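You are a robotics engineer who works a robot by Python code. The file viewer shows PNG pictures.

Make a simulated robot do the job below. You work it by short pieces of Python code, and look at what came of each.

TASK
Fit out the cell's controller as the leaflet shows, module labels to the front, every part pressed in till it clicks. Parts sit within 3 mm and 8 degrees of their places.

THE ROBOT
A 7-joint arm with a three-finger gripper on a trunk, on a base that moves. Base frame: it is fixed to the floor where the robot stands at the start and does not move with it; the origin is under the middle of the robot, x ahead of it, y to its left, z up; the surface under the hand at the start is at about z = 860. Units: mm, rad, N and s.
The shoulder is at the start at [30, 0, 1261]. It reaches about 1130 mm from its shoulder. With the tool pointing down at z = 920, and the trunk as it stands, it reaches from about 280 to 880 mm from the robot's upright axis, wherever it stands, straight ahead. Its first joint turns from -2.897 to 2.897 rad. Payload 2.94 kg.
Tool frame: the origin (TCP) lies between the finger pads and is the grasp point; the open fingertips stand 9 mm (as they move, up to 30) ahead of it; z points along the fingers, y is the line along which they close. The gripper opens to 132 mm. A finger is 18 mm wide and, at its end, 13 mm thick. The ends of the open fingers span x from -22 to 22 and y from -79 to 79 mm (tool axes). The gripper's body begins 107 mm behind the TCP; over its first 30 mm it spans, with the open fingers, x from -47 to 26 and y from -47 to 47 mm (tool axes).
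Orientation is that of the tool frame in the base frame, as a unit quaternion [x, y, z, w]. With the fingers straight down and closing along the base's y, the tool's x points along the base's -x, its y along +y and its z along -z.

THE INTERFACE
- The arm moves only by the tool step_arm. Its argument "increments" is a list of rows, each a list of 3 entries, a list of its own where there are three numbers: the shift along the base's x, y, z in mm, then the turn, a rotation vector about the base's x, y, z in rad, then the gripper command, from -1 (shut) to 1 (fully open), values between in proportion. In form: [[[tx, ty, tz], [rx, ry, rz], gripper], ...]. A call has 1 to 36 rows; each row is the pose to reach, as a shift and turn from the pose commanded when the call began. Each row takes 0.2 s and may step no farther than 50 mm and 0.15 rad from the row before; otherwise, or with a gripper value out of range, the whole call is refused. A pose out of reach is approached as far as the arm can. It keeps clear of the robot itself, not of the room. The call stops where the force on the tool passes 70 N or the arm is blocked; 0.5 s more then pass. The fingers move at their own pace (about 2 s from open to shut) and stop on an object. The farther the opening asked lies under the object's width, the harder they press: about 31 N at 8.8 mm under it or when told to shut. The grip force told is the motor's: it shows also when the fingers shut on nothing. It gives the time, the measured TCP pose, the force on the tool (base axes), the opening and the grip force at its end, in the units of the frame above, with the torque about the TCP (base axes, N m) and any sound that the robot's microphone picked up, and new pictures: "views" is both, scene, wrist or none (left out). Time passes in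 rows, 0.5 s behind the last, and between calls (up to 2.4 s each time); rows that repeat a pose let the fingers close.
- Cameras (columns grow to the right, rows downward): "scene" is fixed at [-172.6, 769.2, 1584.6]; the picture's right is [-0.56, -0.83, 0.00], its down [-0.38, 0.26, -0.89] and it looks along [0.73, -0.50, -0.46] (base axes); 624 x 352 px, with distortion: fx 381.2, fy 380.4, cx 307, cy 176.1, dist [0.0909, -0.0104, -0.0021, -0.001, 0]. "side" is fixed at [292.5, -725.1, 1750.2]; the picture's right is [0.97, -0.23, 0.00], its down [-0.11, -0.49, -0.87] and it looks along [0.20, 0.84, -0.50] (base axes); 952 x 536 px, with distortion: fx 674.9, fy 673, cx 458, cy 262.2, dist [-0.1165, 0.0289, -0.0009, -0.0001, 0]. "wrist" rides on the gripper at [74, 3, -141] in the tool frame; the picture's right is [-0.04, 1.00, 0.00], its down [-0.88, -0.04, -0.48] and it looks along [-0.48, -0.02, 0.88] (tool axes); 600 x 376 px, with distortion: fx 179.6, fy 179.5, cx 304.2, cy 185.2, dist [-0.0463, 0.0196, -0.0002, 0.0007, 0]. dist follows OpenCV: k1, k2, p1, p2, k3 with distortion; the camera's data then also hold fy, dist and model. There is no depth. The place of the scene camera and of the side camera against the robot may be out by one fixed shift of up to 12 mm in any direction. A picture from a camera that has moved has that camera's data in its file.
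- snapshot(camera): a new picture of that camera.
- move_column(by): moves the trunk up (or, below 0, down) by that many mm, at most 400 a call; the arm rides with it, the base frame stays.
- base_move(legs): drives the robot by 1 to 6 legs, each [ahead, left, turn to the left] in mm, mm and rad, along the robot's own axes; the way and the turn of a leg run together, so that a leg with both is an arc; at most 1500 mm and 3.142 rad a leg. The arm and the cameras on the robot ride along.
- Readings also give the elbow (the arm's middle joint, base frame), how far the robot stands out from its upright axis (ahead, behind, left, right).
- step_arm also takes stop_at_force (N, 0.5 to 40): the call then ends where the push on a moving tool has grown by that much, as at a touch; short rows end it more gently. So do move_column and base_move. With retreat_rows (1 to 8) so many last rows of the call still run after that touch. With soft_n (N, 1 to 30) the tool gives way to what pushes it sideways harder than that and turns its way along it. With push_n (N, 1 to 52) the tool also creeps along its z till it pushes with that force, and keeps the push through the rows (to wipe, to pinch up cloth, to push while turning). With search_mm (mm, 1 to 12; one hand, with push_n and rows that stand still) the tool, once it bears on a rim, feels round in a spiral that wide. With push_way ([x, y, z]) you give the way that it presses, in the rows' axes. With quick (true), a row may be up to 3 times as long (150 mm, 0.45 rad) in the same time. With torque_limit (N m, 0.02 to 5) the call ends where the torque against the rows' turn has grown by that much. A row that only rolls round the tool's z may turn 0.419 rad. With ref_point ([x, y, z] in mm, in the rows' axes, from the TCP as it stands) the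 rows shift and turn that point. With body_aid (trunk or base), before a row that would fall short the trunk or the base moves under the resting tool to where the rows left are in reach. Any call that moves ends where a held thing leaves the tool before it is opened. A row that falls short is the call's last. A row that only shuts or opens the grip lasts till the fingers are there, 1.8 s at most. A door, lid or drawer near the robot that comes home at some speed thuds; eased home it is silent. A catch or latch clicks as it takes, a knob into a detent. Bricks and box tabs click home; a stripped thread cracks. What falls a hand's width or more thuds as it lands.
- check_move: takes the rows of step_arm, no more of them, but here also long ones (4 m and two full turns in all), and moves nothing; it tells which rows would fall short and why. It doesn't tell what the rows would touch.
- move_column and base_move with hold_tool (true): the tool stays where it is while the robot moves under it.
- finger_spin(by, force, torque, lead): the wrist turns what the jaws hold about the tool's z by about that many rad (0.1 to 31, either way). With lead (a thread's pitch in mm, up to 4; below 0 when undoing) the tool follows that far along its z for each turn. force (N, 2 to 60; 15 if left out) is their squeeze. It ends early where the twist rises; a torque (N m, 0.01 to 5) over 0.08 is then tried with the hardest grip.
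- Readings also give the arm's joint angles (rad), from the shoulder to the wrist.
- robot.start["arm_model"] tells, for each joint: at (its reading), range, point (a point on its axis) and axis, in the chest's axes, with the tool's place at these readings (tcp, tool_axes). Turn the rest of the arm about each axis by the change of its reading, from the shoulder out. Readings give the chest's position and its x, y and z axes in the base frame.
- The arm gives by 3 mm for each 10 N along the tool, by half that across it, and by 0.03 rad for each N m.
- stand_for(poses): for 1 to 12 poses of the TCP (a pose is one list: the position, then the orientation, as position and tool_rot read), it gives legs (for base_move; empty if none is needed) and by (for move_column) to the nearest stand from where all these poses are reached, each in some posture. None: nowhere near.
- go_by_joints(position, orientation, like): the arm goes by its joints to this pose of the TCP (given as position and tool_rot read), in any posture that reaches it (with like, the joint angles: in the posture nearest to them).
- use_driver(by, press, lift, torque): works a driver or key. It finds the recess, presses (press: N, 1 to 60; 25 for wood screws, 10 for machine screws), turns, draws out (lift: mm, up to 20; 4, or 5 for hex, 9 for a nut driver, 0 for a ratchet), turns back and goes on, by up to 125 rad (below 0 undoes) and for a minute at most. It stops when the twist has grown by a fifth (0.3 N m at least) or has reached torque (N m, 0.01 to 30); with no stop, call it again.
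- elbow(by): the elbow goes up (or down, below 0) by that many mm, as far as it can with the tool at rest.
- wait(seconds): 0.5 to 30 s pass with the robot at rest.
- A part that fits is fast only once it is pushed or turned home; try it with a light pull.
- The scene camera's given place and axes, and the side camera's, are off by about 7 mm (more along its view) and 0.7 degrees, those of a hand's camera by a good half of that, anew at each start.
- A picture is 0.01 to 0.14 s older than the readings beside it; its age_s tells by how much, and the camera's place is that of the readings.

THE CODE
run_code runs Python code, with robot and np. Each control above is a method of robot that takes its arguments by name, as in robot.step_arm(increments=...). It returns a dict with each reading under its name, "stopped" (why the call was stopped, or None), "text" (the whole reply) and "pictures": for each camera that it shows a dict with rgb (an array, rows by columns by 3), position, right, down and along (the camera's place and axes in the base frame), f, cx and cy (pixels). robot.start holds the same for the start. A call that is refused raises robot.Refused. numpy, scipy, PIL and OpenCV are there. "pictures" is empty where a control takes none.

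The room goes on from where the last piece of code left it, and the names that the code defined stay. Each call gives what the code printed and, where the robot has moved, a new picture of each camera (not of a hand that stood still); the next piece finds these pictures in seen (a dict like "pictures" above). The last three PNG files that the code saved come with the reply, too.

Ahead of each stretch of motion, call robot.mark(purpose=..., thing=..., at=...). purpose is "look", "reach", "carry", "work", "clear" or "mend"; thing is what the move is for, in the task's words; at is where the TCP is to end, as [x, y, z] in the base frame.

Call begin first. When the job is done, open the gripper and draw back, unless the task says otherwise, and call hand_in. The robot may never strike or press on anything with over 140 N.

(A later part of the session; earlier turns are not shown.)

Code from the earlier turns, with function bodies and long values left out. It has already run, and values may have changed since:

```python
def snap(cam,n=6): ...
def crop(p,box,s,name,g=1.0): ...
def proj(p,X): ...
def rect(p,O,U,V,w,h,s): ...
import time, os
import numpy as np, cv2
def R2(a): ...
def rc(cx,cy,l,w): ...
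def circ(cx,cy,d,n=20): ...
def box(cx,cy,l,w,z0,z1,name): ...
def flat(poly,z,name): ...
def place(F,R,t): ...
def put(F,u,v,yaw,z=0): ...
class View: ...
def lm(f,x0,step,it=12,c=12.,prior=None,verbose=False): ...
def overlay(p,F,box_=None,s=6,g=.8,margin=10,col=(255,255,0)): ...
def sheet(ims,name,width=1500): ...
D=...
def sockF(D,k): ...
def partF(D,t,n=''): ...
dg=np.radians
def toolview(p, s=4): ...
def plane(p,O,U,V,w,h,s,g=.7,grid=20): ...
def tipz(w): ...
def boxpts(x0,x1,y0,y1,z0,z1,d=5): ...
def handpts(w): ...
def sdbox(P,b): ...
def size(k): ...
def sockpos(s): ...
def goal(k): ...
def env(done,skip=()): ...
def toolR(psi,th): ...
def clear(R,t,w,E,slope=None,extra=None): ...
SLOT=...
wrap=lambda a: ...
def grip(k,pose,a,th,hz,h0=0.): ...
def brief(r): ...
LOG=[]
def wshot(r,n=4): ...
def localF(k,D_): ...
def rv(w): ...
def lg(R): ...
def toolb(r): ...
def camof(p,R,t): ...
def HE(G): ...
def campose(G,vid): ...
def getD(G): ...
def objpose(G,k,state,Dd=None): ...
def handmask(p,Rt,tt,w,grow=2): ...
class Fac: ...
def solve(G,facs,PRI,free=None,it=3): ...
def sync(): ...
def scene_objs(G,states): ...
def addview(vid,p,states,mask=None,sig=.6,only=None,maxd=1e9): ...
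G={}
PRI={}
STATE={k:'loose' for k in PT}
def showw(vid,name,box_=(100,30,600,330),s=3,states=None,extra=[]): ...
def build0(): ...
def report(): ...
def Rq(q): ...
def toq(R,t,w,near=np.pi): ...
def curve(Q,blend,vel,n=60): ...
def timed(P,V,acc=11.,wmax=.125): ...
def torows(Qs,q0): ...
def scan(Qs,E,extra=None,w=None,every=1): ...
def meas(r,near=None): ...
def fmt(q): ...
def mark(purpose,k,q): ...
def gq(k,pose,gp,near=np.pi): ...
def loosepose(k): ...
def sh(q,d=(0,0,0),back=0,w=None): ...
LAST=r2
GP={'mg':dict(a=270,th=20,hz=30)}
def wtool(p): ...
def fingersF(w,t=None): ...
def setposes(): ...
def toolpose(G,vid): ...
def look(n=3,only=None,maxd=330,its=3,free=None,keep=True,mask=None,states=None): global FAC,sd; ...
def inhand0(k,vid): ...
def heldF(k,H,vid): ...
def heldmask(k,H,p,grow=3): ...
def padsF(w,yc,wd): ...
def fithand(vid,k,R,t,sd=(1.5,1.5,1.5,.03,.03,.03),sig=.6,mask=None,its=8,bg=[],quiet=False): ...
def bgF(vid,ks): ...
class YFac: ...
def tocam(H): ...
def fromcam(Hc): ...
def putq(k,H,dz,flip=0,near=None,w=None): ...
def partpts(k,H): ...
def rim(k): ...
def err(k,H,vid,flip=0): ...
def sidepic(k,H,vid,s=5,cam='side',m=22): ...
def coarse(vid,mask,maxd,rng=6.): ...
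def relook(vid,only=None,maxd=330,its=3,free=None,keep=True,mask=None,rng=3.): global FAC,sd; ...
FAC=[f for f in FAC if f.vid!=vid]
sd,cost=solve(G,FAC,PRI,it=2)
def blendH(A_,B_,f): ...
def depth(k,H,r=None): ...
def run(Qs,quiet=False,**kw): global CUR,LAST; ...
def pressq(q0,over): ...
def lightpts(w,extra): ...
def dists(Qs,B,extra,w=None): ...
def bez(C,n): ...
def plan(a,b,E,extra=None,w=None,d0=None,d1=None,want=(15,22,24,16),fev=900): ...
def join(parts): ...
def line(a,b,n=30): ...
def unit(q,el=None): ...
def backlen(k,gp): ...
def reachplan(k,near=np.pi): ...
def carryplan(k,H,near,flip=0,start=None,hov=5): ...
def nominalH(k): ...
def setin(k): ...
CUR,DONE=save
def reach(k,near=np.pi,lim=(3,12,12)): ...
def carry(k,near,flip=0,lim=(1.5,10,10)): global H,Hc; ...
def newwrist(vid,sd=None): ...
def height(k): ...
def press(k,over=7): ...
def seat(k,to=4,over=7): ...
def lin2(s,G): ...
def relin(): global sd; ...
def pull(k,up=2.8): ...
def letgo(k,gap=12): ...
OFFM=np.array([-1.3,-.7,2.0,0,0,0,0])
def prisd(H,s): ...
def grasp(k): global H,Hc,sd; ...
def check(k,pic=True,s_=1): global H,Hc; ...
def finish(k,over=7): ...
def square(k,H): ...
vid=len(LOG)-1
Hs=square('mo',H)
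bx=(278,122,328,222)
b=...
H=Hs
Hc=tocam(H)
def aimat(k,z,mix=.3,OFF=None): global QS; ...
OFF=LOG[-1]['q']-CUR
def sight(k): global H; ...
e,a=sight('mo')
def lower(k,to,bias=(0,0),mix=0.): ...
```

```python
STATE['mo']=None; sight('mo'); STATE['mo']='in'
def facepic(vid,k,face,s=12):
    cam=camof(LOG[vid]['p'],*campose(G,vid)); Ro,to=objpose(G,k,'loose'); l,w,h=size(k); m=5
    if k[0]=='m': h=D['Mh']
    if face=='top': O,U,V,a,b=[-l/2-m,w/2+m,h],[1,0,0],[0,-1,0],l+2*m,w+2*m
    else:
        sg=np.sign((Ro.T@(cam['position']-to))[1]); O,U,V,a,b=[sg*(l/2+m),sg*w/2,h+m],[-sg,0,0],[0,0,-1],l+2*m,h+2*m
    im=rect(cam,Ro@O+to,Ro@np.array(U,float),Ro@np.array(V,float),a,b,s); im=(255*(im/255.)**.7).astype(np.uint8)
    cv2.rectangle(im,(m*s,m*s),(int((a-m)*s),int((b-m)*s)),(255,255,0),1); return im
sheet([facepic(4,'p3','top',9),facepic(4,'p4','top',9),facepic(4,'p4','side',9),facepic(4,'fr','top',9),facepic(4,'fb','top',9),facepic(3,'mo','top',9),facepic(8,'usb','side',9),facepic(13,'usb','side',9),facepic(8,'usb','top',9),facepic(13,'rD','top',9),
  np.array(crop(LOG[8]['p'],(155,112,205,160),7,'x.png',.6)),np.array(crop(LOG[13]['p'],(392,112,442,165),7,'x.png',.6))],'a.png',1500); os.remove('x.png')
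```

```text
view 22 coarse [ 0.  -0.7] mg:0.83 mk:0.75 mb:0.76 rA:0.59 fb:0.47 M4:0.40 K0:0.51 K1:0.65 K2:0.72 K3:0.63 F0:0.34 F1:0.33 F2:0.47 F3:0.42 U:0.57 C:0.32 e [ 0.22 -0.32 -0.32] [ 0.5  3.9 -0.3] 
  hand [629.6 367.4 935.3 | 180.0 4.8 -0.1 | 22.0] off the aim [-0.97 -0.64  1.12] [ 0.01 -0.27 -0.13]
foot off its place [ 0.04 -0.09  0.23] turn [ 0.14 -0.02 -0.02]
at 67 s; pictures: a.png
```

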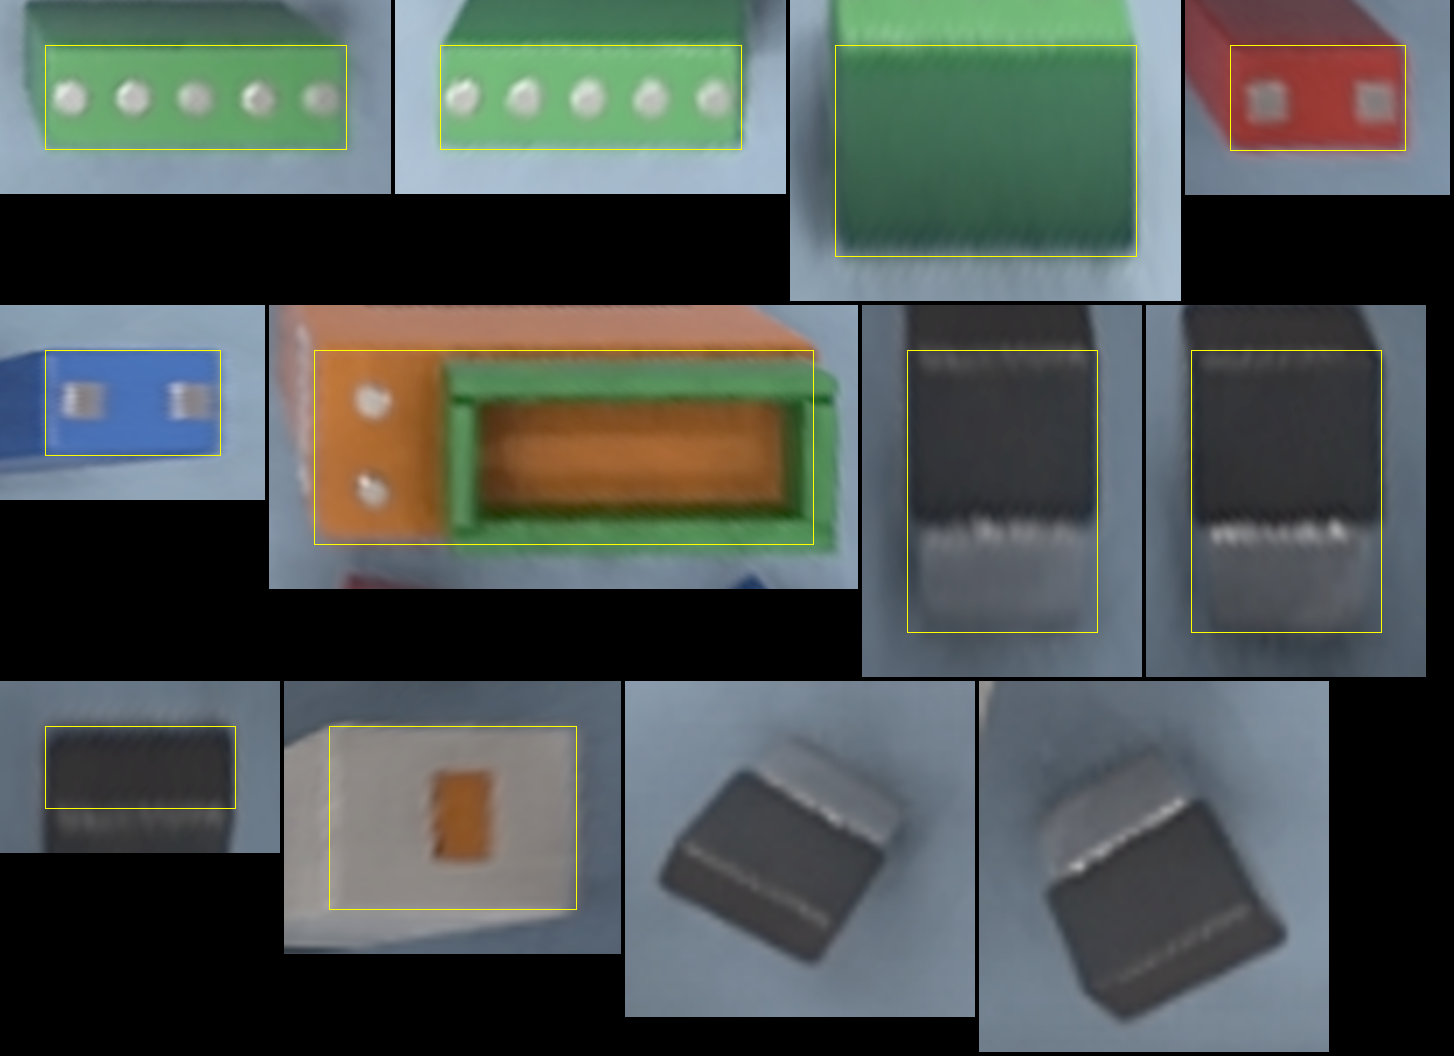

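```python
_pf=partF
def partF(D,t,n=''):
    F=_pf(D,t,n)
    if t=='m': F=F+sum([flat(circ(-D['Ml']/2+6.3,y,3.6,8),D['Mh']+.7,n+'led') for y in(-5,5)],[])
    if t=='p': F=F+sum([flat(circ(x,0,3.7,8),D['Ph']+.4,n+'scr') for x in(-14,-7,0,7,14)],[])
    if t=='f': F=F+sum([flat(rc(x,0,4,4),D['Fh']+.4,n+'sq') for x in(-6,6)],[])
    if t=='r': F=F[:-1]+box(0,0,6,10,D['Rh'],D['Rh']+1,n+'o')
    return F
for q_,val,s_ in(('Ucw',9,.15),('Ucl',18.6,.3),('Uw',9,.5)): G[q_][0]=val; PRI[q_]=(np.array([float(val)]),np.array([s_]))
sync()
# keep the adjustment small: drop near-repeats of the same view
FAC=[f for f in FAC if f.vid not in(5,7,10,12,14,17,19,20,21)]
for it in range(2): print(round(relin()))
print({k:round(v,2) for k,v in D.items() if k[0].isupper() or k in('zt','zb','pitch')},G['he'])
lib13=r'''
def grasp(k):
    global H,Hc,sd
    vid=len(LOG)-1; q=LOG[vid]['q']; qg=gq(k,loosepose(k),GP[k],q[3]); d=qg-q; R=Rq(qg); dt=R.T@d[:3]; wd=qg[6]
    assert abs(dt).max()<4 and abs(d[3])<dg(6),(dt,d[3])
    rows=[]; c=CUR.copy()
    if abs(dt[1])>GP[k].get('toly',.8) or abs(d[3])>dg(1.5) or abs(dt[0])>GP[k].get('tolx',2) or abs(d[2])>GP[k].get('tolz',2): c[:3]+=d[:3]; c[3]+=d[3]; rows.append(c)
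    r=run(rows+[sh(c,w=max(0,wd-12))]); assert abs(r['gripper_width']-wd)<3 and r['grasp_force']>20,'grip'
    Hn=nominalH(k); STATE[k]=None
    look(mask=heldmask(k,Hn,LOG[vid]['p'],5),its=2); vid=len(LOG)-1; drop(vid)
    H=square(k,inhand0(k,vid)); Hc=tocam(H); slip(k)
def drop(vid):
    global FAC
    FAC=[f for f in FAC if f.vid!=vid]
def slip(k,bg=[]):
    along=abs(H[0][1,0])>.7
    return fithand(len(LOG)-1,k,*H,sd=(.5,1,.15,.003,.004,.01) if along else (1,.5,.15,.004,.003,.01),bg=bg)
def check(k,pic=True):
    global H
    flip=GP[k].get('flip',0); look(mask=heldmask(k,H,LOG[-1]['p'],3)); vid=len(LOG)-1; H=fromcam(Hc); s=SLOT[k]
    H2=slip(k,bgF(vid,[s if s[0]!='H' else [m for m in SLOT if SLOT[m]=='M'+s[1]][0]]))
    e=err(k,H,vid,flip)
    if pic:
        c=proj(camof(LOG[vid]['p'],*HE(G)),H[1]).astype(int); sheet([showw(vid,None,(c[0]-42,c[1]-35,c[0]+42,c[1]+45),7,extra=heldF(k,H,vid))],'a.png')
    return e
def align(k,tol=.55):
    "one small step sideways and down if the last picture asks for it"
    e,a=err(k,H,len(LOG)-1,GP[k].get('flip',0))
    for i in range(2):
        if abs(e[:2]).max()<tol: break
        run([aimat(k,max(rim(k)+1.6,min(e[2]-1,rim(k)+2.5)),mix=.25 if i==0 else 0)]); e,a=sight(k); drop(len(LOG)-1); tol+=.2
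    return e
'''
exec(lib13)
_cp=carryplan
def carryplan(k,H,near,flip=0,start=None,hov=3.5): return _cp(k,H,near,flip,start,hov)
OFFM=np.array([-1.4,-.7,2.5,0,0,0,0])
letgo('mo',7)
qg=reach('my',dg(78)); grasp('my'); carry('my',np.pi);
```

```text
1830
1821
{'zb': 872.96, 'zt': 861.12, 'pitch': 45.9, 'Ml': 55.53, 'Mw': 21.64, 'Mh': 57.46, 'Hl': 40.91, 'Hw': 18.82, 'Ht': 3.07, 'Hh': 6.3, 'Ho': 6.44, 'Pl': 33.46, 'Pw': 11.59, 'Ph': 23.27, 'Rl': 27.34, 'Rw': 20.39, 'Rh': 35.03, 'Rb': 8.18, 'Fl': 19.4, 'Fw': 11.66, 'Fh': 27.12, 'Bd': 17.58, 'Bh': 32.74, 'Bc': 7.06, 'Ul': 21.17, 'Uw': 9.39, 'Uh': 31.2, 'Ub': 12.13, 'Ucl': 18.74, 'Ucw': 9.04} [ 4.705  2.714  1.232 -0.    -0.006 -0.01 ]
   clear [(2.3, 'mb', 0), (37.5, 'mb', 0), (45.5, 'shelf', 0)]
t 68.9 aim [627.0 368.0 971.7 | 180.0 5.0 -0.0 | 28.6] at [625.7 368.5 974.5 | 180.1 5.0 -0.1 | 28.2] F [0.8 0.9 0.4] M [ 0.03  0.   -0.02] grip 0.1 
my reach 21 rows, to [515.0 76.3 922.4 | 78.5 5.0 0.0 | 35.6] [(7.0, 'my', 17), (39.3, 'my', 20), (52.4, 'shelf', 0)] top z 984
t 73.5 aim [516.4 77.0 919.9 | 78.5 5.0 0.0 | 35.6] at [515.6 76.3 922.3 | 78.6 5.0 -0.0 | 35.3] F [ 0.   0.2 -0.3] M [-0.03 -0.    0.01] grip 0.0 
   joints [0.016, -0.084, 0.586, 1.808, -0.117, 0.829, 1.646] trunk [-106.0, 434.0]
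view 23 coarse [0.7 0. ] my:0.59 p2:0.50 p3:0.33 p4:0.35 rA:0.47 fb:0.43 fr:0.38 e [0.55 0.01 0.15] [ 2.3  1.2 -0.4] 
  hand [515.1 76.2 922.6 | 78.6 4.9 0.1 | 35.3] off the aim [-1.21 -0.81  2.66] [ 0.1  -0.12  0.09]
   off the grip: tool axes [-0.12  0.35 -0.28] turn [ 0.07 -0.12  0.09]
t 74.6 aim [516.4 77.0 919.9 | 78.5 5.0 0.0 | 9.6] at [515.6 76.7 922.4 | 78.6 5.0 -0.0 | 21.9] F [ 0.   0.  -0.5] M [0.   0.02 0.03] grip 27.8 ['mean force: [-0.06, 0.0, 0.17]']
view 24 coarse [-0.7  0. ] p2:0.48 p3:0.35 p4:0.33 rA:0.45 fb:0.43 fr:0.38 e [-0.5   0.01  0.02] [ 1.6  2.2 -1.3] 
  hand [515.4 76.6 922.7 | 78.6 5.0 0.1 | 21.9] off the aim [-1.   -0.39  2.82] [ 0.11 -0.04  0.13]
in hand: moved [-0.1  -0.63  0.08] [-1.1  -0.23  0.27] sd [0.1  0.05 0.11] [0.13 0.13 0.14] rms 9.9 middle in tool [-0.73 -0.63 23.52]
my carry 19 rows, to [629.7 321.5 950.1 | 180.1 5.0 0.0 | 9.6] [(10.3, 'mo', 18), (54.1, 'mo', 18), (45.6, 'shelf', 18)] part (13.9, 'rA', 1) top z 982
t 78.7 aim [631.1 322.2 947.6 | 180.1 5.0 0.0 | 9.6] at [628.6 321.8 948.6 | 180.3 5.1 -0.1 | 21.9] F [-0.4  0.6 -0.2] M [0.   0.02 0.03] grip 30.3 
   joints [-0.422, 0.113, 0.499, 1.573, -0.024, 0.866, 0.246]
view 25 coarse [0.8 0.8] mg:0.83 mk:0.61 mb:0.64 mo:0.74 p2:0.47 rA:0.40 rD:0.36 fb:0.31 fr:0.35 K0:0.44 K1:0.45 K2:0.62 K3:0.69 F0:0.34 F1:0.28 F2:0.45 F3:0.42 U:0.51 C:0.23 e [0.95 1.07 0.52] [-0.5  1.9  0.1] 
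  hand [629.7 321.7 948.6 | 180.3 5.0 -0.0 | 21.9] off the aim [-1.43 -0.49  1.  ] [ 0.18 -0.   -0.04]
in hand: moved [-0.11  0.12  0.31] [-0.17 -0.17  0.01] sd [0.08 0.05 0.11] [0.12 0.11 0.12] rms 11.0 middle in tool [-0.8   0.15 23.09]
foot off its place [ 0.17  0.33 13.97] turn [0.04 0.01 0.19]
at 79 s; pictures: scene, wrist, side, a.png
```

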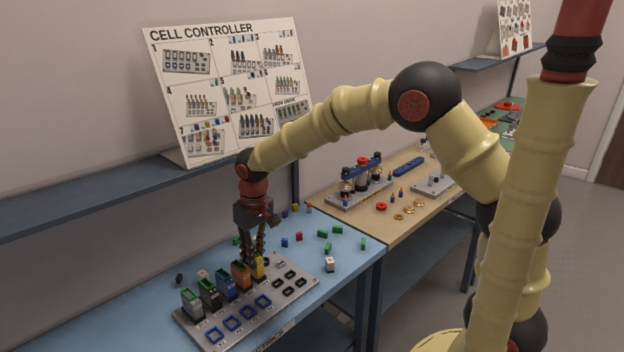

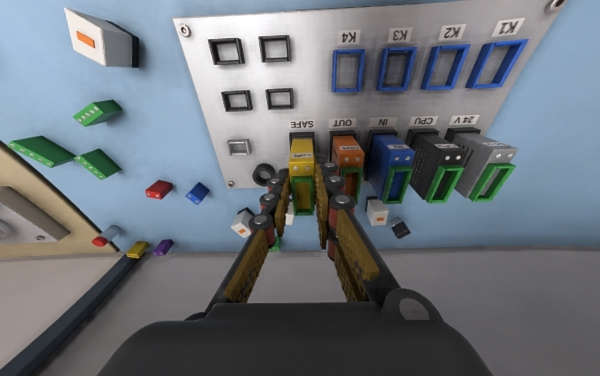

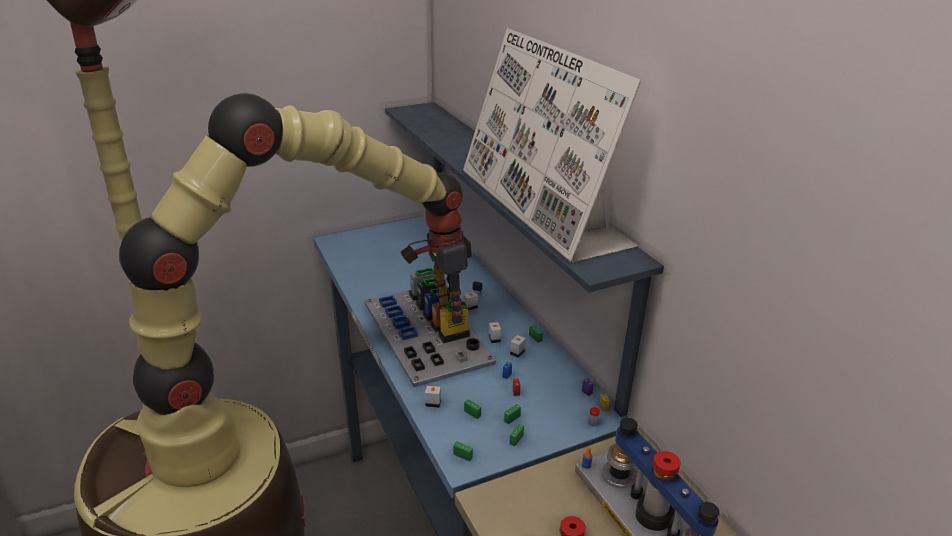

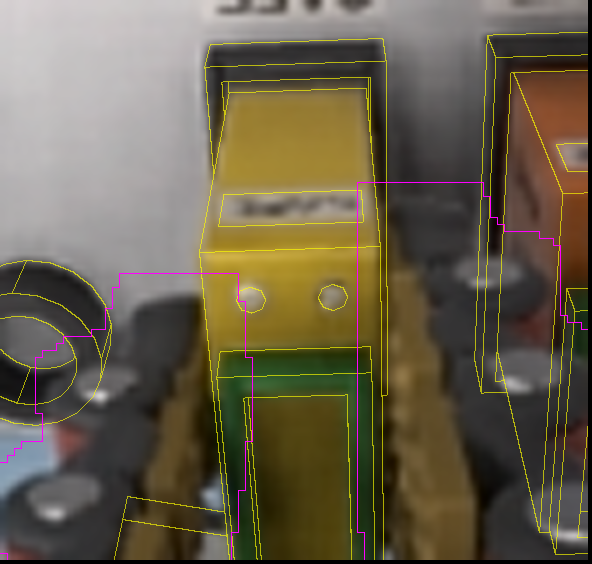

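```python
def seat(k,to,over=7):
    align(k)
    assert lower(k,to),'not entered'
    finish(k,over)
seat('my',5)
GP.update({'p1':dict(a=180,th=5,hz=11),'p2':dict(a=180,th=5,hz=11),'p3':dict(a=180,th=5,hz=11),'p4':dict(a=180,th=5,hz=11)})
for k in['p1','p2','p3','p4']:
    qg=gq(k,loosepose(k),GP[k]); g=goal(k); qp=gq(k,g,GP[k]); print(k,fmt(qg),clear(Rq(qg),qg[:3],qg[6]+12,env(DONE,[k])),fmt(qp),clear(Rq(qp),qp[:3],qp[6]+10,env(DONE,[k])))
```

```text
foot off its place [ 0.17  0.33 13.97] turn [0.04 0.01 0.19]
t 79.8 aim [630.9 321.9 938.6 | 179.9 5.0 0.0 | 9.6] at [629.2 321.5 942.8 | 180.0 5.2 -0.1 | 21.9] F [-0.   2.1  4.2] M [ 0.08 -0.02  0.01] grip 31.1 
   foot [0.93 1.3  8.7 ]
t 81.0 aim [631.1 321.9 926.6 | 179.9 5.0 0.0 | 9.6] at [629.3 321.2 934.9 | 180.0 5.1 -0.1 | 21.9] F [-4.9  0.5 12.5] M [0.04 0.11 0.01] grip 31.1 ['heard: snap']
   foot [0.86 1.   0.79]
t 81.5 aim [630.9 321.9 937.2 | 179.9 5.0 0.0 | 9.6] at [629.4 321.2 935.0 | 179.9 4.8 -0.1 | 21.9] F [  0.3   0.8 -10. ] M [ 0.12 -0.03  0.  ] grip 31.2 
   foot [0.71 1.   0.88]
p1 [508.7 4.2 899.3 | 125.5 5.0 0.0 | 11.6] [(7.7, 'bench'), (77.2, 'bench'), (99, '')] [636.2 505.0 968.7 | 180.1 5.0 -0.0 | 11.6] [(1.6, 'mg'), (64.5, 'shelf'), (41.0, 'shelf')]
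p2 [570.5 96.5 899.3 | 113.8 5.0 0.0 | 11.6] [(7.7, 'bench'), (64.3, 'rA'), (92.3, 'shelf')] [636.3 459.1 968.7 | 180.1 5.0 -0.0 | 11.6] [(1.6, 'mk'), (64.5, 'shelf'), (41.0, 'shelf')]
p3 [631.3 50.3 899.3 | 198.3 5.0 0.0 | 11.6] [(7.7, 'bench'), (57.0, 'p4'), (45.4, 'shelf')] [636.3 413.2 968.7 | 180.1 5.0 -0.0 | 11.6] [(1.6, 'mb'), (64.5, 'shelf'), (40.9, 'shelf')]
p4 [613.5 -2.0 899.3 | 213.9 5.0 -0.0 | 11.6] [(7.7, 'bench'), (59.7, 'p3'), (60.0, 'shelf')] [636.4 367.3 968.7 | 180.1 5.0 -0.0 | 11.6] [(1.6, 'mo'), (64.4, 'shelf'), (40.8, 'shelf')]
at 82 s; pictures: scene, wrist, side
```

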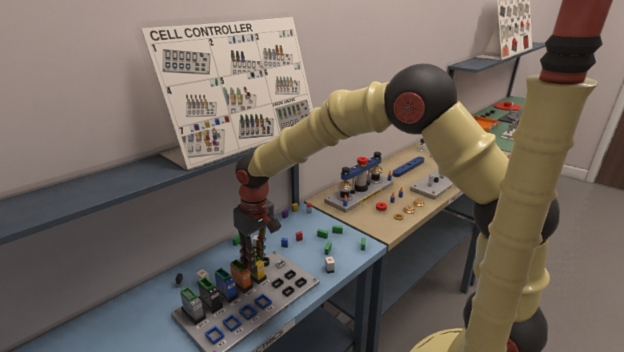

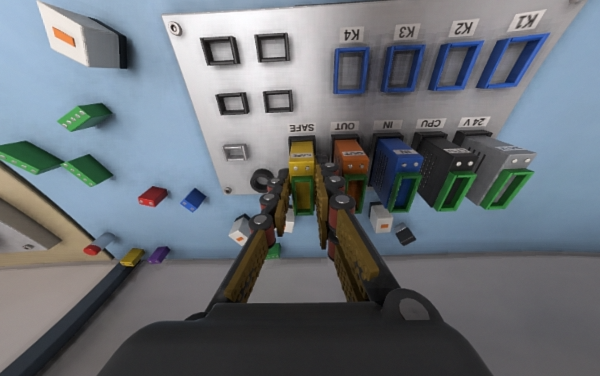

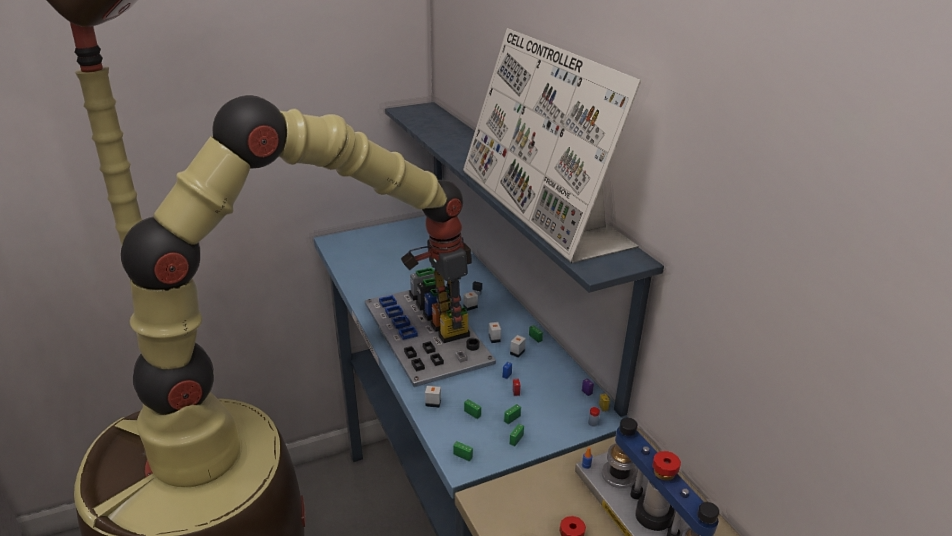

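```python
def setin(k):
    g=goal(k); G[(k,'in')]=np.array([g[0],g[1],g[3]]); PRI[(k,'in')]=(G[(k,'in')].copy(),np.array([.5,.5,.001 if k=='bat' else .01])); STATE[k]='in'; DONE.append(k)
_goal=goal
MOD={SLOT[m][1]:m for m in SLOT if m[0]=='m'}
def goal(k):
    s=SLOT[k]
    if s[0]=='H' and (MOD[s[1]],'in') in G:
        q=G[(MOD[s[1]],'in')]; return np.r_[np.array([q[0],q[1],D['zb']])+R2(q[2])@[D['Ho'],0,D['Mh']],q[2]]
    return _goal(k)
def repri():
    for k in DONE: g=goal(k); PRI[(k,'in')]=(np.array([g[0],g[1],g[3]]),np.array([.4,.4,.001 if k=='bat' else .008]))
repri(); sd,cost=solve(G,FAC,PRI,it=1); sync()
for k in DONE: print(k,G[(k,'in')][:2]-goal(k)[:2],round(np.degrees(G[(k,'in')][2]),2))
pp=snap('wrist',4); print(tipz(22))
Rt,tt=toolpose(G,len(LOG)-1); Rt,tt=toolb(LAST)
cs=camof(snap('side',6),*campose(G,'side'))
sheet([plane(wtool(pp),[22,-40,-20],[0,1,0],[0,0,1],80,60,7,grid=10),plane(wtool(pp),[9,-40,-20],[0,1,0],[0,0,1],80,60,7,grid=10),
 overlay(cs,place(fingersF(22)[:6],Rt,tt)+scene_objs(G,STATE)['my'],(437,298,475,343),s=10,g=.6)],'a.png',1600)
```

```text
mg [-0.098 -1.345] -0.84
mk [0.359 0.351] 0.33
mb [-0.167  0.089] 0.22
mo [0.042 0.072] 0.36
my [ 0.001 -0.096] 0.08
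28.438019100602745
at 82 s; pictures: a.png
```

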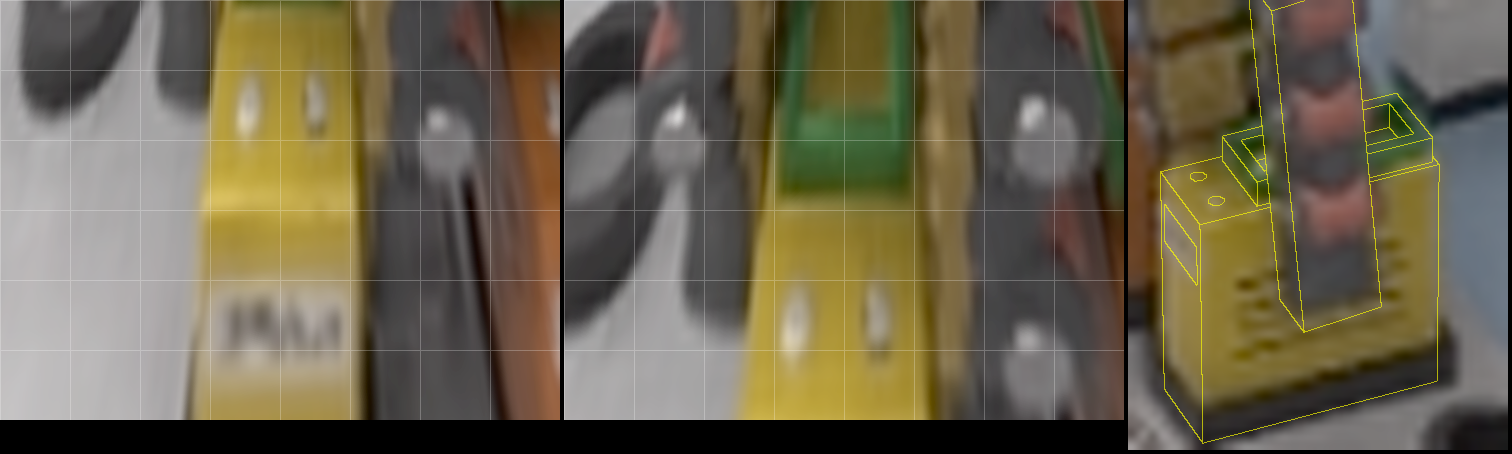

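```python
for k in['p1','p2','p3','p4']: GP[k].update(hz=12.5,tolz=1.3,open=13)
letgo('my',7)
qg=reach('p1',dg(125)); grasp('p1'); carry('p1',np.pi); print(G[('mg','in')][:2]-goal('mg')[:2],np.degrees(G[('mg','in')][2]))
```

```text
clear [(2.5, 'mo', 0), (40.5, 'mo', 0), (44.7, 'shelf', 0)]
t 83.7 aim [627.5 321.9 974.8 | 179.9 5.0 0.0 | 28.6] at [627.0 320.1 975.5 | 179.9 4.8 -0.0 | 28.2] F [-0.3 -0.6  0. ] M [-0.01 -0.03 -0.04] grip 0.1 
p1 reach 13 rows, to [508.6 4.0 900.6 | 125.5 5.0 0.0 | 24.6] [(6.5, 'p1', 11), (57.7, 'p1', 12), (51.7, 'shelf', 0)] top z 982
t 87.4 aim [510.0 4.7 898.1 | 125.5 5.0 0.0 | 24.6] at [507.5 4.6 900.3 | 125.6 4.7 -0.0 | 23.9] F [ 0.6 -0.   0.1] M [-0.03  0.01 -0.01] grip 0.0 
   joints [0.19, -0.059, 0.604, 1.819, -0.068, 0.707, 0.623] trunk [-106.0, 434.0]
view 26 coarse [ 0.7 -0.7] p1:0.65 p2:0.33 p3:0.36 p4:0.39 rA:0.38 fb:0.36 fr:0.30 e [ 0.26 -0.25  0.34] [-1.9  1.  -0.9] 
  hand [508.6 3.7 900.3 | 125.6 4.7 0.1 | 23.9] off the aim [-1.41 -1.04  2.26] [ 0.1  -0.29  0.12]
   off the grip: tool axes [-0.3  -0.13  0.31] turn [ 0.03 -0.29  0.12]
t 88.3 aim [510.0 4.7 898.1 | 125.5 5.0 0.0 | 0.0] at [507.3 4.3 900.4 | 125.6 4.7 0.1 | 11.9] F [0.3 0.7 0.1] M [0.03 0.   0.03] grip 30.2 ['mean force: [-0.11, 0.04, 0.35]']
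view 27 coarse [0. 0.] p2:0.37 p3:0.34 p4:0.41 rA:0.33 fb:0.38 fr:0.27 e [-0.01  0.04  0.17] [-0.1  1.  -1.2] 
  hand [508.2 3.6 900.3 | 125.5 4.6 0.1 | 11.9] off the aim [-1.85 -1.08  2.26] [ 0.08 -0.37  0.13]
in hand: moved [-0.25  0.11 -0.05] [-0.   -0.    0.19] sd [0.1  0.05 0.14] [0.2  0.16 0.24] rms 8.4 middle in tool [ 0.03  0.11 25.49]
p1 carry 18 rows, to [636.2 503.8 979.5 | 179.2 4.6 0.0 | 0.0] [(14.0, 'mg', 17), (42.3, 'shelf', 15), (38.4, 'shelf', 15)] part (16.3, 'my', 8) top z 999
t 93.0 aim [637.6 504.5 977.0 | 179.2 4.6 0.0 | 0.0] at [636.2 504.9 978.3 | 178.9 4.5 -0.1 | 11.9] F [ 2.2  0.9 -0.1] M [ 0.06 -0.07 -0.01] grip 31.5 
   joints [-0.705, 0.291, 0.405, 1.347, -0.045, 1.026, 0.559]
view 28 coarse [0. 0.] mk:0.49 mb:0.62 mo:0.68 my:0.69 rD:0.37 K0:0.58 K1:0.46 K2:0.39 K3:0.40 F0:0.30 F2:0.39 e [-0.09  0.47 -0.32] [-2.3 -0.8  0.9] 
  hand [636.5 504.7 978.1 | 179.0 4.5 0.1 | 11.9] off the aim [-1.04  0.19  1.08] [-0.18 -0.11  0.15]
in hand: moved [-0.4   0.12  0.02] [ 0.19 -0.02  0.45] sd [0.11 0.05 0.13] [0.2  0.16 0.28] rms 7.7 middle in tool [ 0.1   0.05 25.27]
foot off its place [0.26 0.83 8.35] turn [-0.15  0.11 -0.18]
[-0.114 -1.356] -0.8727255289107754
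at 93 s; pictures: scene, wrist, side, a.png
```

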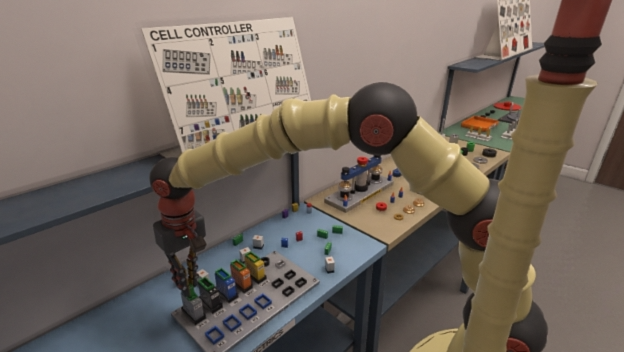

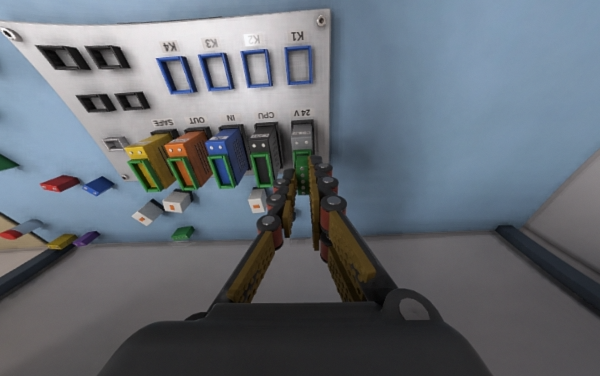

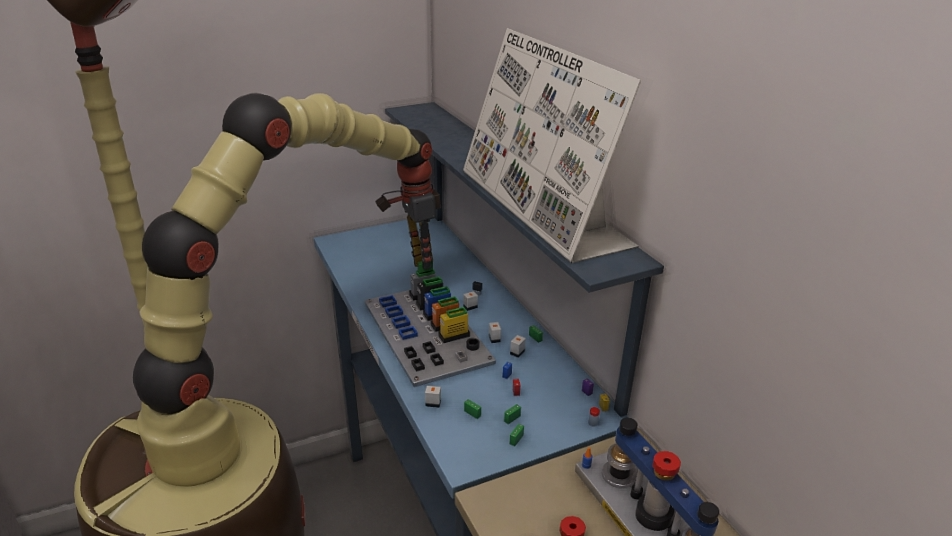

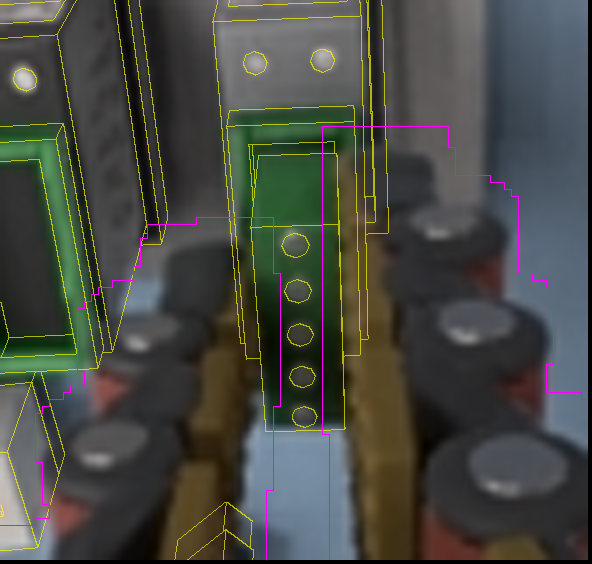

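```python
def target(k,show=False):
    "where the header of the plug's module stands, from the front end that the hand camera sees"
    vid=len(LOG)-1; m=MOD[SLOT[k][1]]; cam=camof(LOG[vid]['p'],*campose(G,vid)); q0=_goal(m); F0=localF(m,D)
    msk=handmask(cam,*toolpose(G,vid),LOG[vid]['r']['gripper_width']+3,0)|heldmask(k,H,LOG[vid]['p'],1)
    Ff=lambda x:put(F0,q0[0]+x[0],q0[1]+x[1],q0[3]+x[2],D['zb'])
    top=put(box(-8,0,42,D['Mw'],D['Mh']-20,D['Mh']+6,'t'),q0[0],q0[1],q0[3],D['zb'])
    v=View(cam,top,margin=2,ss=4,mask=msk,sig=.6); g=G[(m,'in')]
    best=min((lm(lambda x:v.res(Ff(x)),x0,[.25,.25,.01],it=8,c=10,prior=lambda x:x/[1,1,.003]) for x0 in([0,0,0],[g[0]-q0[0],g[1]-q0[1],0])),key=lambda a:a[2])
    x=best[0]; print(m,'top stands off its nominal place by',np.round(x[:2],2),round(np.degrees(x[2]),2),'sd',np.round(best[1][:2],2),'rms',round(best[2],1),'| all views:',np.round(g[:2]-q0[:2],2))
    return np.array([q0[0]+x[0],q0[1]+x[1],q0[3]+x[2]])
tg=target('p1'); vid=len(LOG)-1
bx=(283,112,325,172); cam=camof(LOG[vid]['p'],*campose(G,vid))
a=overlay(cam,put(localF('mg',D),*tg,D['zb'])+sockF(D,'M0')+heldF('p1',H,vid),bx,s=13,g=.6)
b=cv2.resize((255*(LOG[vid]['p']['rgb'][bx[1]:bx[3],bx[0]:bx[2]]/255.)**.55).astype(np.uint8),None,fx=13,fy=13,interpolation=cv2.INTER_CUBIC)
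sheet([a,b],'a.png',1500)
```

```text
mg top stands off its nominal place by [-0.12 -0.52] 0.01 sd [0.06 0.07] rms 8.1 | all views: [-0.11 -1.36]
at 93 s; pictures: a.png
```

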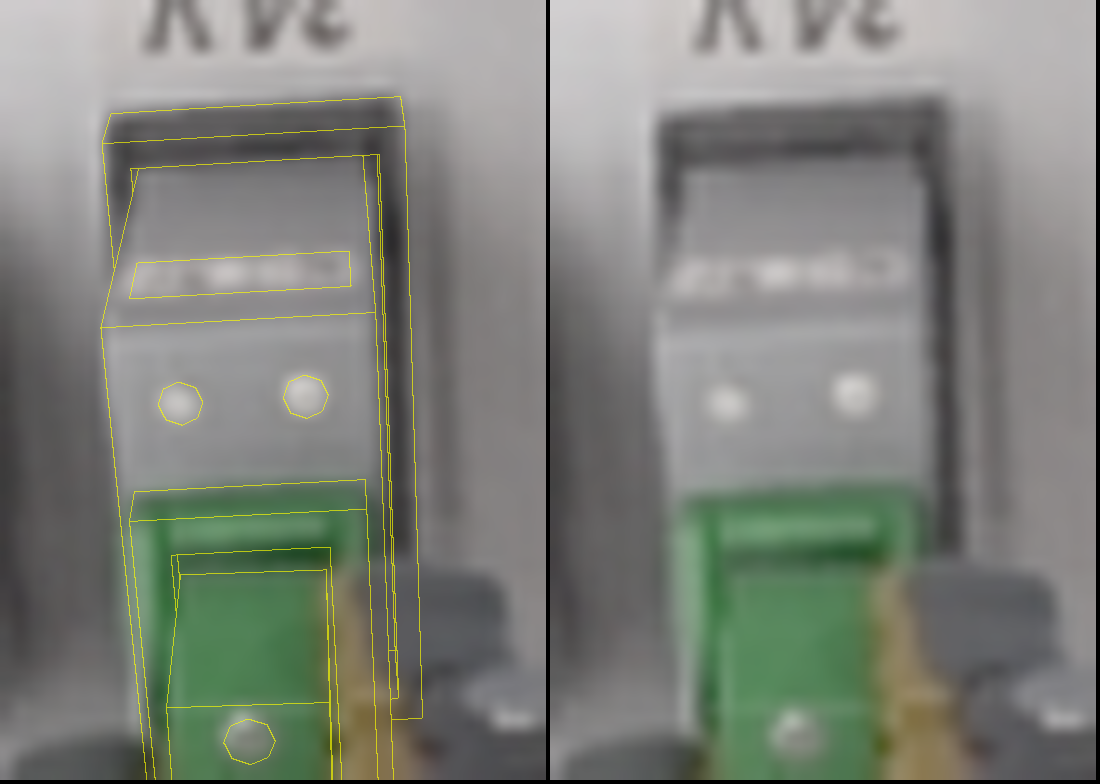

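```python
TGT={}
_g2=goal
def goal(k):
    if k in TGT: q=TGT[k]; return np.r_[np.array([q[0],q[1],D['zb']])+R2(q[2])@[D['Ho'],0,D['Mh']],q[2]]
    return _goal(k)
def check(k,pic=True):
    global H
    flip=GP[k].get('flip',0); look(mask=heldmask(k,H,LOG[-1]['p'],3)); vid=len(LOG)-1; H=fromcam(Hc); s=SLOT[k]
    H2=slip(k,bgF(vid,[s if s[0]!='H' else MOD[s[1]]]))
    if k[0]=='p': TGT[k]=target(k)
    e=err(k,H,vid,flip)
    if pic:
        c=proj(camof(LOG[vid]['p'],*HE(G)),H[1]).astype(int); sheet([showw(vid,None,(c[0]-35,c[1]-30,c[0]+35,c[1]+40),7,extra=heldF(k,H,vid))],'a.png')
    return e
def sight(k):
    global H
    look(mask=heldmask(k,H,LOG[-1]['p'],3),its=2); H=fromcam(Hc)
    if k[0]=='p' and k not in DONE and err(k,H,len(LOG)-1,GP[k].get('flip',0))[0][2]>3: TGT[k]=target(k)
    return err(k,H,len(LOG)-1,GP[k].get('flip',0))
TGT['p1']=tg
# the grey module's early, slanted fits were poor: drop them
FAC=[f for f in FAC if not(f.k=='mg' and f.state=='in')]; G[('mg','in')]=tg.copy(); PRI[('mg','in')]=(tg.copy(),np.array([.2,.2,.003]))
err('p1',H,vid)
print(lower('p1',1.5)); sight('p1'); drop(len(LOG)-1)
```

```text
foot off its place [ 0.27 -0.12  8.35] turn [-0.15  0.11 -1.14]
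t 93.9 aim [637.2 504.5 970.2 | 180.3 4.7 -0.2 | 0.0] at [636.5 503.2 976.4 | 180.7 4.5 -0.1 | 11.9] F [0.7 1.2 6.3] M [ 0.05 -0.06 -0.01] grip 30.6 
   foot [ 0.17 -0.87  6.34]
False
view 29 coarse [0. 0.] mk:0.51 mb:0.60 mo:0.67 my:0.75 rD:0.36 K0:0.59 K1:0.49 K2:0.39 K3:0.44 F0:0.35 F2:0.43 e [-0.12 -0.16 -0.81] [-2.2 -1.1 -1.2] 
  hand [636.5 503.2 975.4 | 180.6 4.6 0.0 | 11.9] off the aim [-0.75 -1.3   5.21] [ 0.29 -0.17  0.18]
foot off its place [ 0.37 -1.61  5.44] turn [-0.05  0.06  0.44]
mg top stands off its nominal place by [-0.23 -1.52] -0.06 sd [0.06 0.08] rms 9.1 | all views: [-0.2  -0.09]
foot off its place [ 0.4  -0.17  5.44] turn [-0.05  0.06  0.54]
at 94 s; pictures: scene, wrist, side
```

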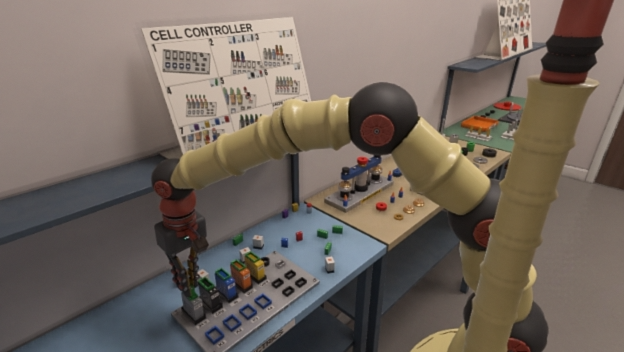

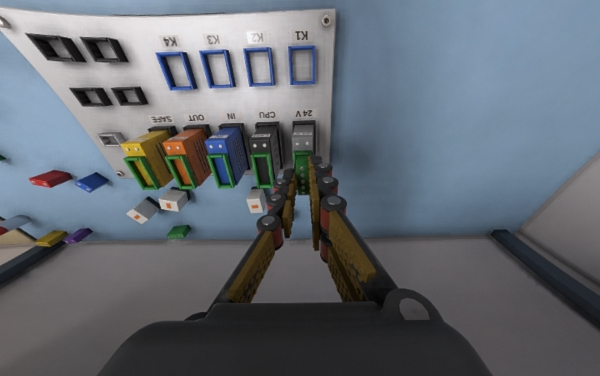

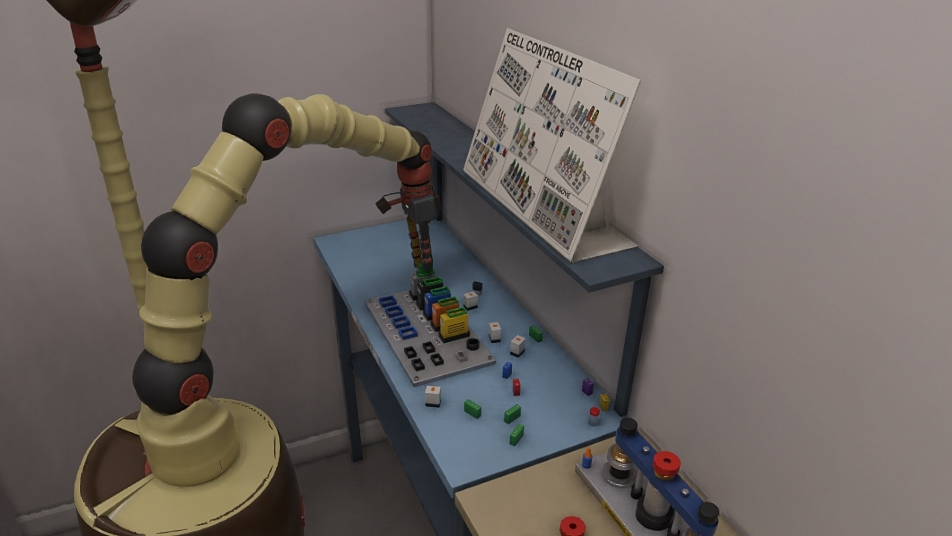

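```python
QS[1]+=.6; TGT['p1']=tg
heard,z=press('p1',5.5)
if heard and z<1.8: print(pull('p1'))
```

```text
t 94.8 aim [637.3 505.1 963.2 | 180.3 4.7 -0.2 | 0.0] at [635.8 505.6 971.1 | 180.7 4.5 -0.0 | 11.9] F [-0.1 -0.1  8.2] M [-0.05  0.02  0.  ] grip 30.8 ['heard: snap']
   foot [-0.52  0.68  0.36]
t 95.7 aim [637.2 505.1 971.8 | 180.3 4.7 -0.2 | 0.0] at [636.5 503.6 970.4 | 180.7 4.4 -0.1 | 11.9] F [ 2.8  1.  -5.3] M [ 0.09 -0.12  0.03] grip 30.8 
   foot [ 0.16 -1.21 -0.35]
True
at 96 s; pictures: scene, wrist, side
```

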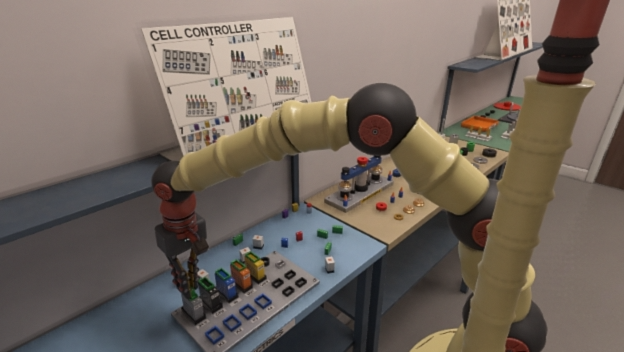

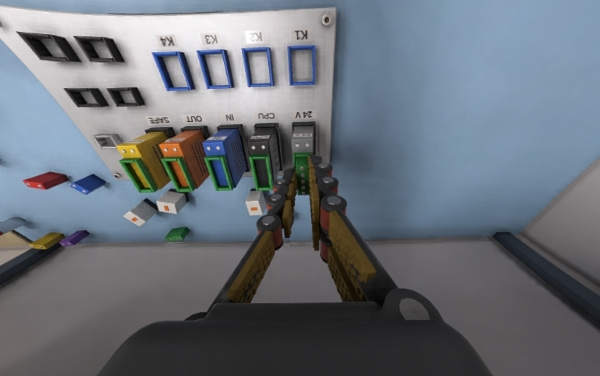

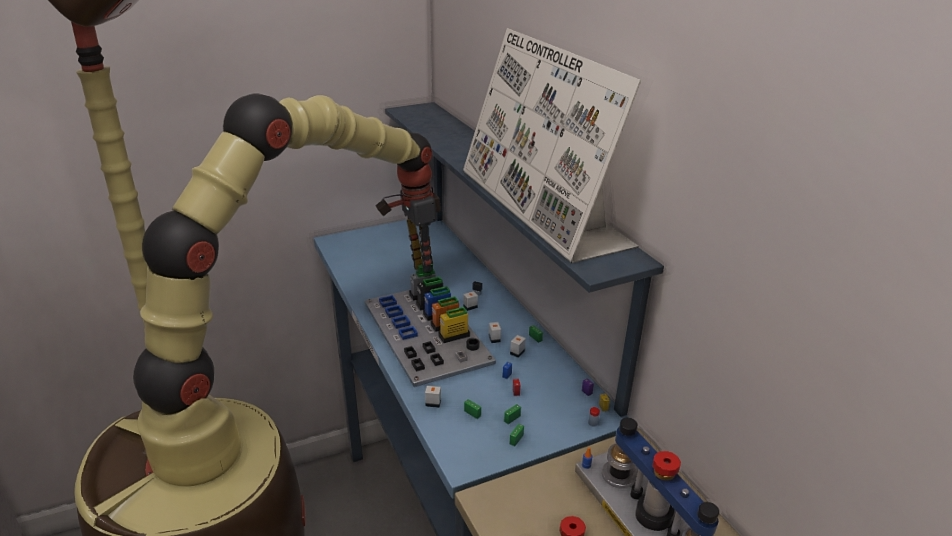

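```python
setin('p1')
def seat1(k,over=5.5,tol=.6):
    "lower in and press home in one go, then a light pull"
    e=align(k,tol); aimat(k,0,.2); z0=CUR[2]-QS[2]; zs=[max(rim(k)+.8,z0-2.5)]
    while zs[-1]>-over+.01: zs.append(max(-over,zs[-1]-(2. if zs[-1]>rim(k)-2.5 else 3.)))
    mark('work',k,QS); r=run([sh(QS,(0,0,z)) if z>0 else sh(QS,(0,0,z))*.5+pressq(QS,-z)*.5 for z in zs]); e=height(k); print('   foot',np.round(e,2))
    assert 'heard: snap' in r['text'] and abs(e[2])<2,'not home'
    assert pull(k,2.5),'loose'
    setin(k)
letgo('p1',9)
qg=reach('p2',dg(114)); grasp('p2'); carry('p2',np.pi);
```

```text
clear [(4.3, 'p1', 0), (45.6, 'shelf', 3), (40.2, 'shelf', 3)]
t 97.5 aim [635.6 505.1 989.3 | 180.3 4.7 -0.2 | 20.6] at [635.0 504.7 991.4 | 180.6 4.5 0.1 | 19.8] F [ 0.3  0.  -0.1] M [0.03 0.01 0.  ] grip 0.1 
p2 reach 15 rows, to [570.4 96.2 901.3 | 113.9 5.0 -0.0 | 24.6] [(6.5, 'p2', 13), (42.1, 'shelf', 1), (40.8, 'shelf', 0)] top z 1001
t 100.9 aim [571.8 96.9 898.8 | 113.9 5.0 -0.0 | 24.6] at [571.0 96.6 900.2 | 114.1 4.9 0.2 | 23.9] F [-0.5  0.1 -0.2] M [ 0.01 -0.    0.02] grip 0.1 
   joints [-0.037, 0.028, 0.581, 1.721, -0.106, 0.768, 1.075] trunk [-106.0, 434.0]
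view 30 coarse [-0.7 -0.7] p2:0.61 p4:0.30 rA:0.49 rC:0.37 fp:0.47 fb:0.35 fr:0.34 U:0.57 e [-0.31 -0.38  0.17] [0.  2.2 0.2] 
  hand [570.4 96.3 900.9 | 114.1 4.9 0.3 | 23.9] off the aim [-1.39 -0.61  2.1 ] [ 0.28 -0.14  0.26]
   off the grip: tool axes [ 0.04 -0.    0.36] turn [ 0.31 -0.14  0.26]
t 102.0 aim [571.8 96.9 898.8 | 113.9 5.0 -0.0 | 0.0] at [571.4 96.6 900.0 | 113.7 4.9 0.2 | 12.1] F [ 0.8 -0.8  0. ] M [-0.   -0.01 -0.02] grip 30.8 ['mean force: [-0.1, -0.26, 0.0]']
view 31 coarse [ 0.7 -0.8] p4:0.31 rA:0.52 rC:0.36 fp:0.48 fb:0.36 fr:0.36 U:0.59 e [ 0.25 -0.66  0.22] [ 0.1 -0.1 -1. ] 
  hand [570.8 96.3 900.7 | 113.7 4.9 0.3 | 12.1] off the aim [-0.92 -0.66  1.88] [-0.19 -0.1   0.29]
in hand: moved [ 0.13 -0.13 -0.13] [0.18 0.06 0.  ] sd [0.1  0.06 0.14] [0.2  0.15 0.25] rms 9.7 middle in tool [-0.07 -0.13 25.19]
p2 carry 15 rows, to [636.6 458.9 979.8 | 180.1 4.9 0.0 | 0.0] [(13.4, 'mk', 14), (41.2, 'shelf', 11), (38.7, 'shelf', 12)] part (13.0, 'my', 5) top z 1001
t 105.4 aim [638.0 459.6 977.3 | 180.1 4.9 0.0 | 0.0] at [636.5 459.7 981.4 | 180.1 4.9 0.2 | 12.1] F [-0.1  0.1 -0.1] M [-0.02 -0.01  0.01] grip 30.8 
   joints [-0.641, 0.227, 0.426, 1.415, -0.047, 0.991, 0.476]
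view 32 coarse [ 0.  -1.5] mb:0.59 mo:0.63 my:0.75 p1:0.60 K0:0.61 K1:0.60 K2:0.44 K3:0.37 F0:0.28 F1:0.29 F2:0.33 F3:0.35 e [ 0.01 -1.32 -0.58] [-0.9  0.9  0.2] 
  hand [636.0 458.5 979.9 | 180.2 4.9 0.1 | 12.1] off the aim [-2.02 -1.04  2.65] [ 0.1  -0.    0.14]
in hand: moved [-0.21  0.06  0.02] [ 0.36 -0.01  0.26] sd [0.12 0.06 0.14] [0.2  0.16 0.31] rms 7.4 middle in tool [ 0.36 -0.07 25.18]
mk top stands off its nominal place by [0.37 0.51] 0.01 sd [0.04 0.08] rms 8.8 | all views: [0.3  0.35]
foot off its place [-1.12 -1.16  9.97] turn [-0.14  0.01  0.08]
at 105 s; pictures: scene, wrist, side, a.png
```

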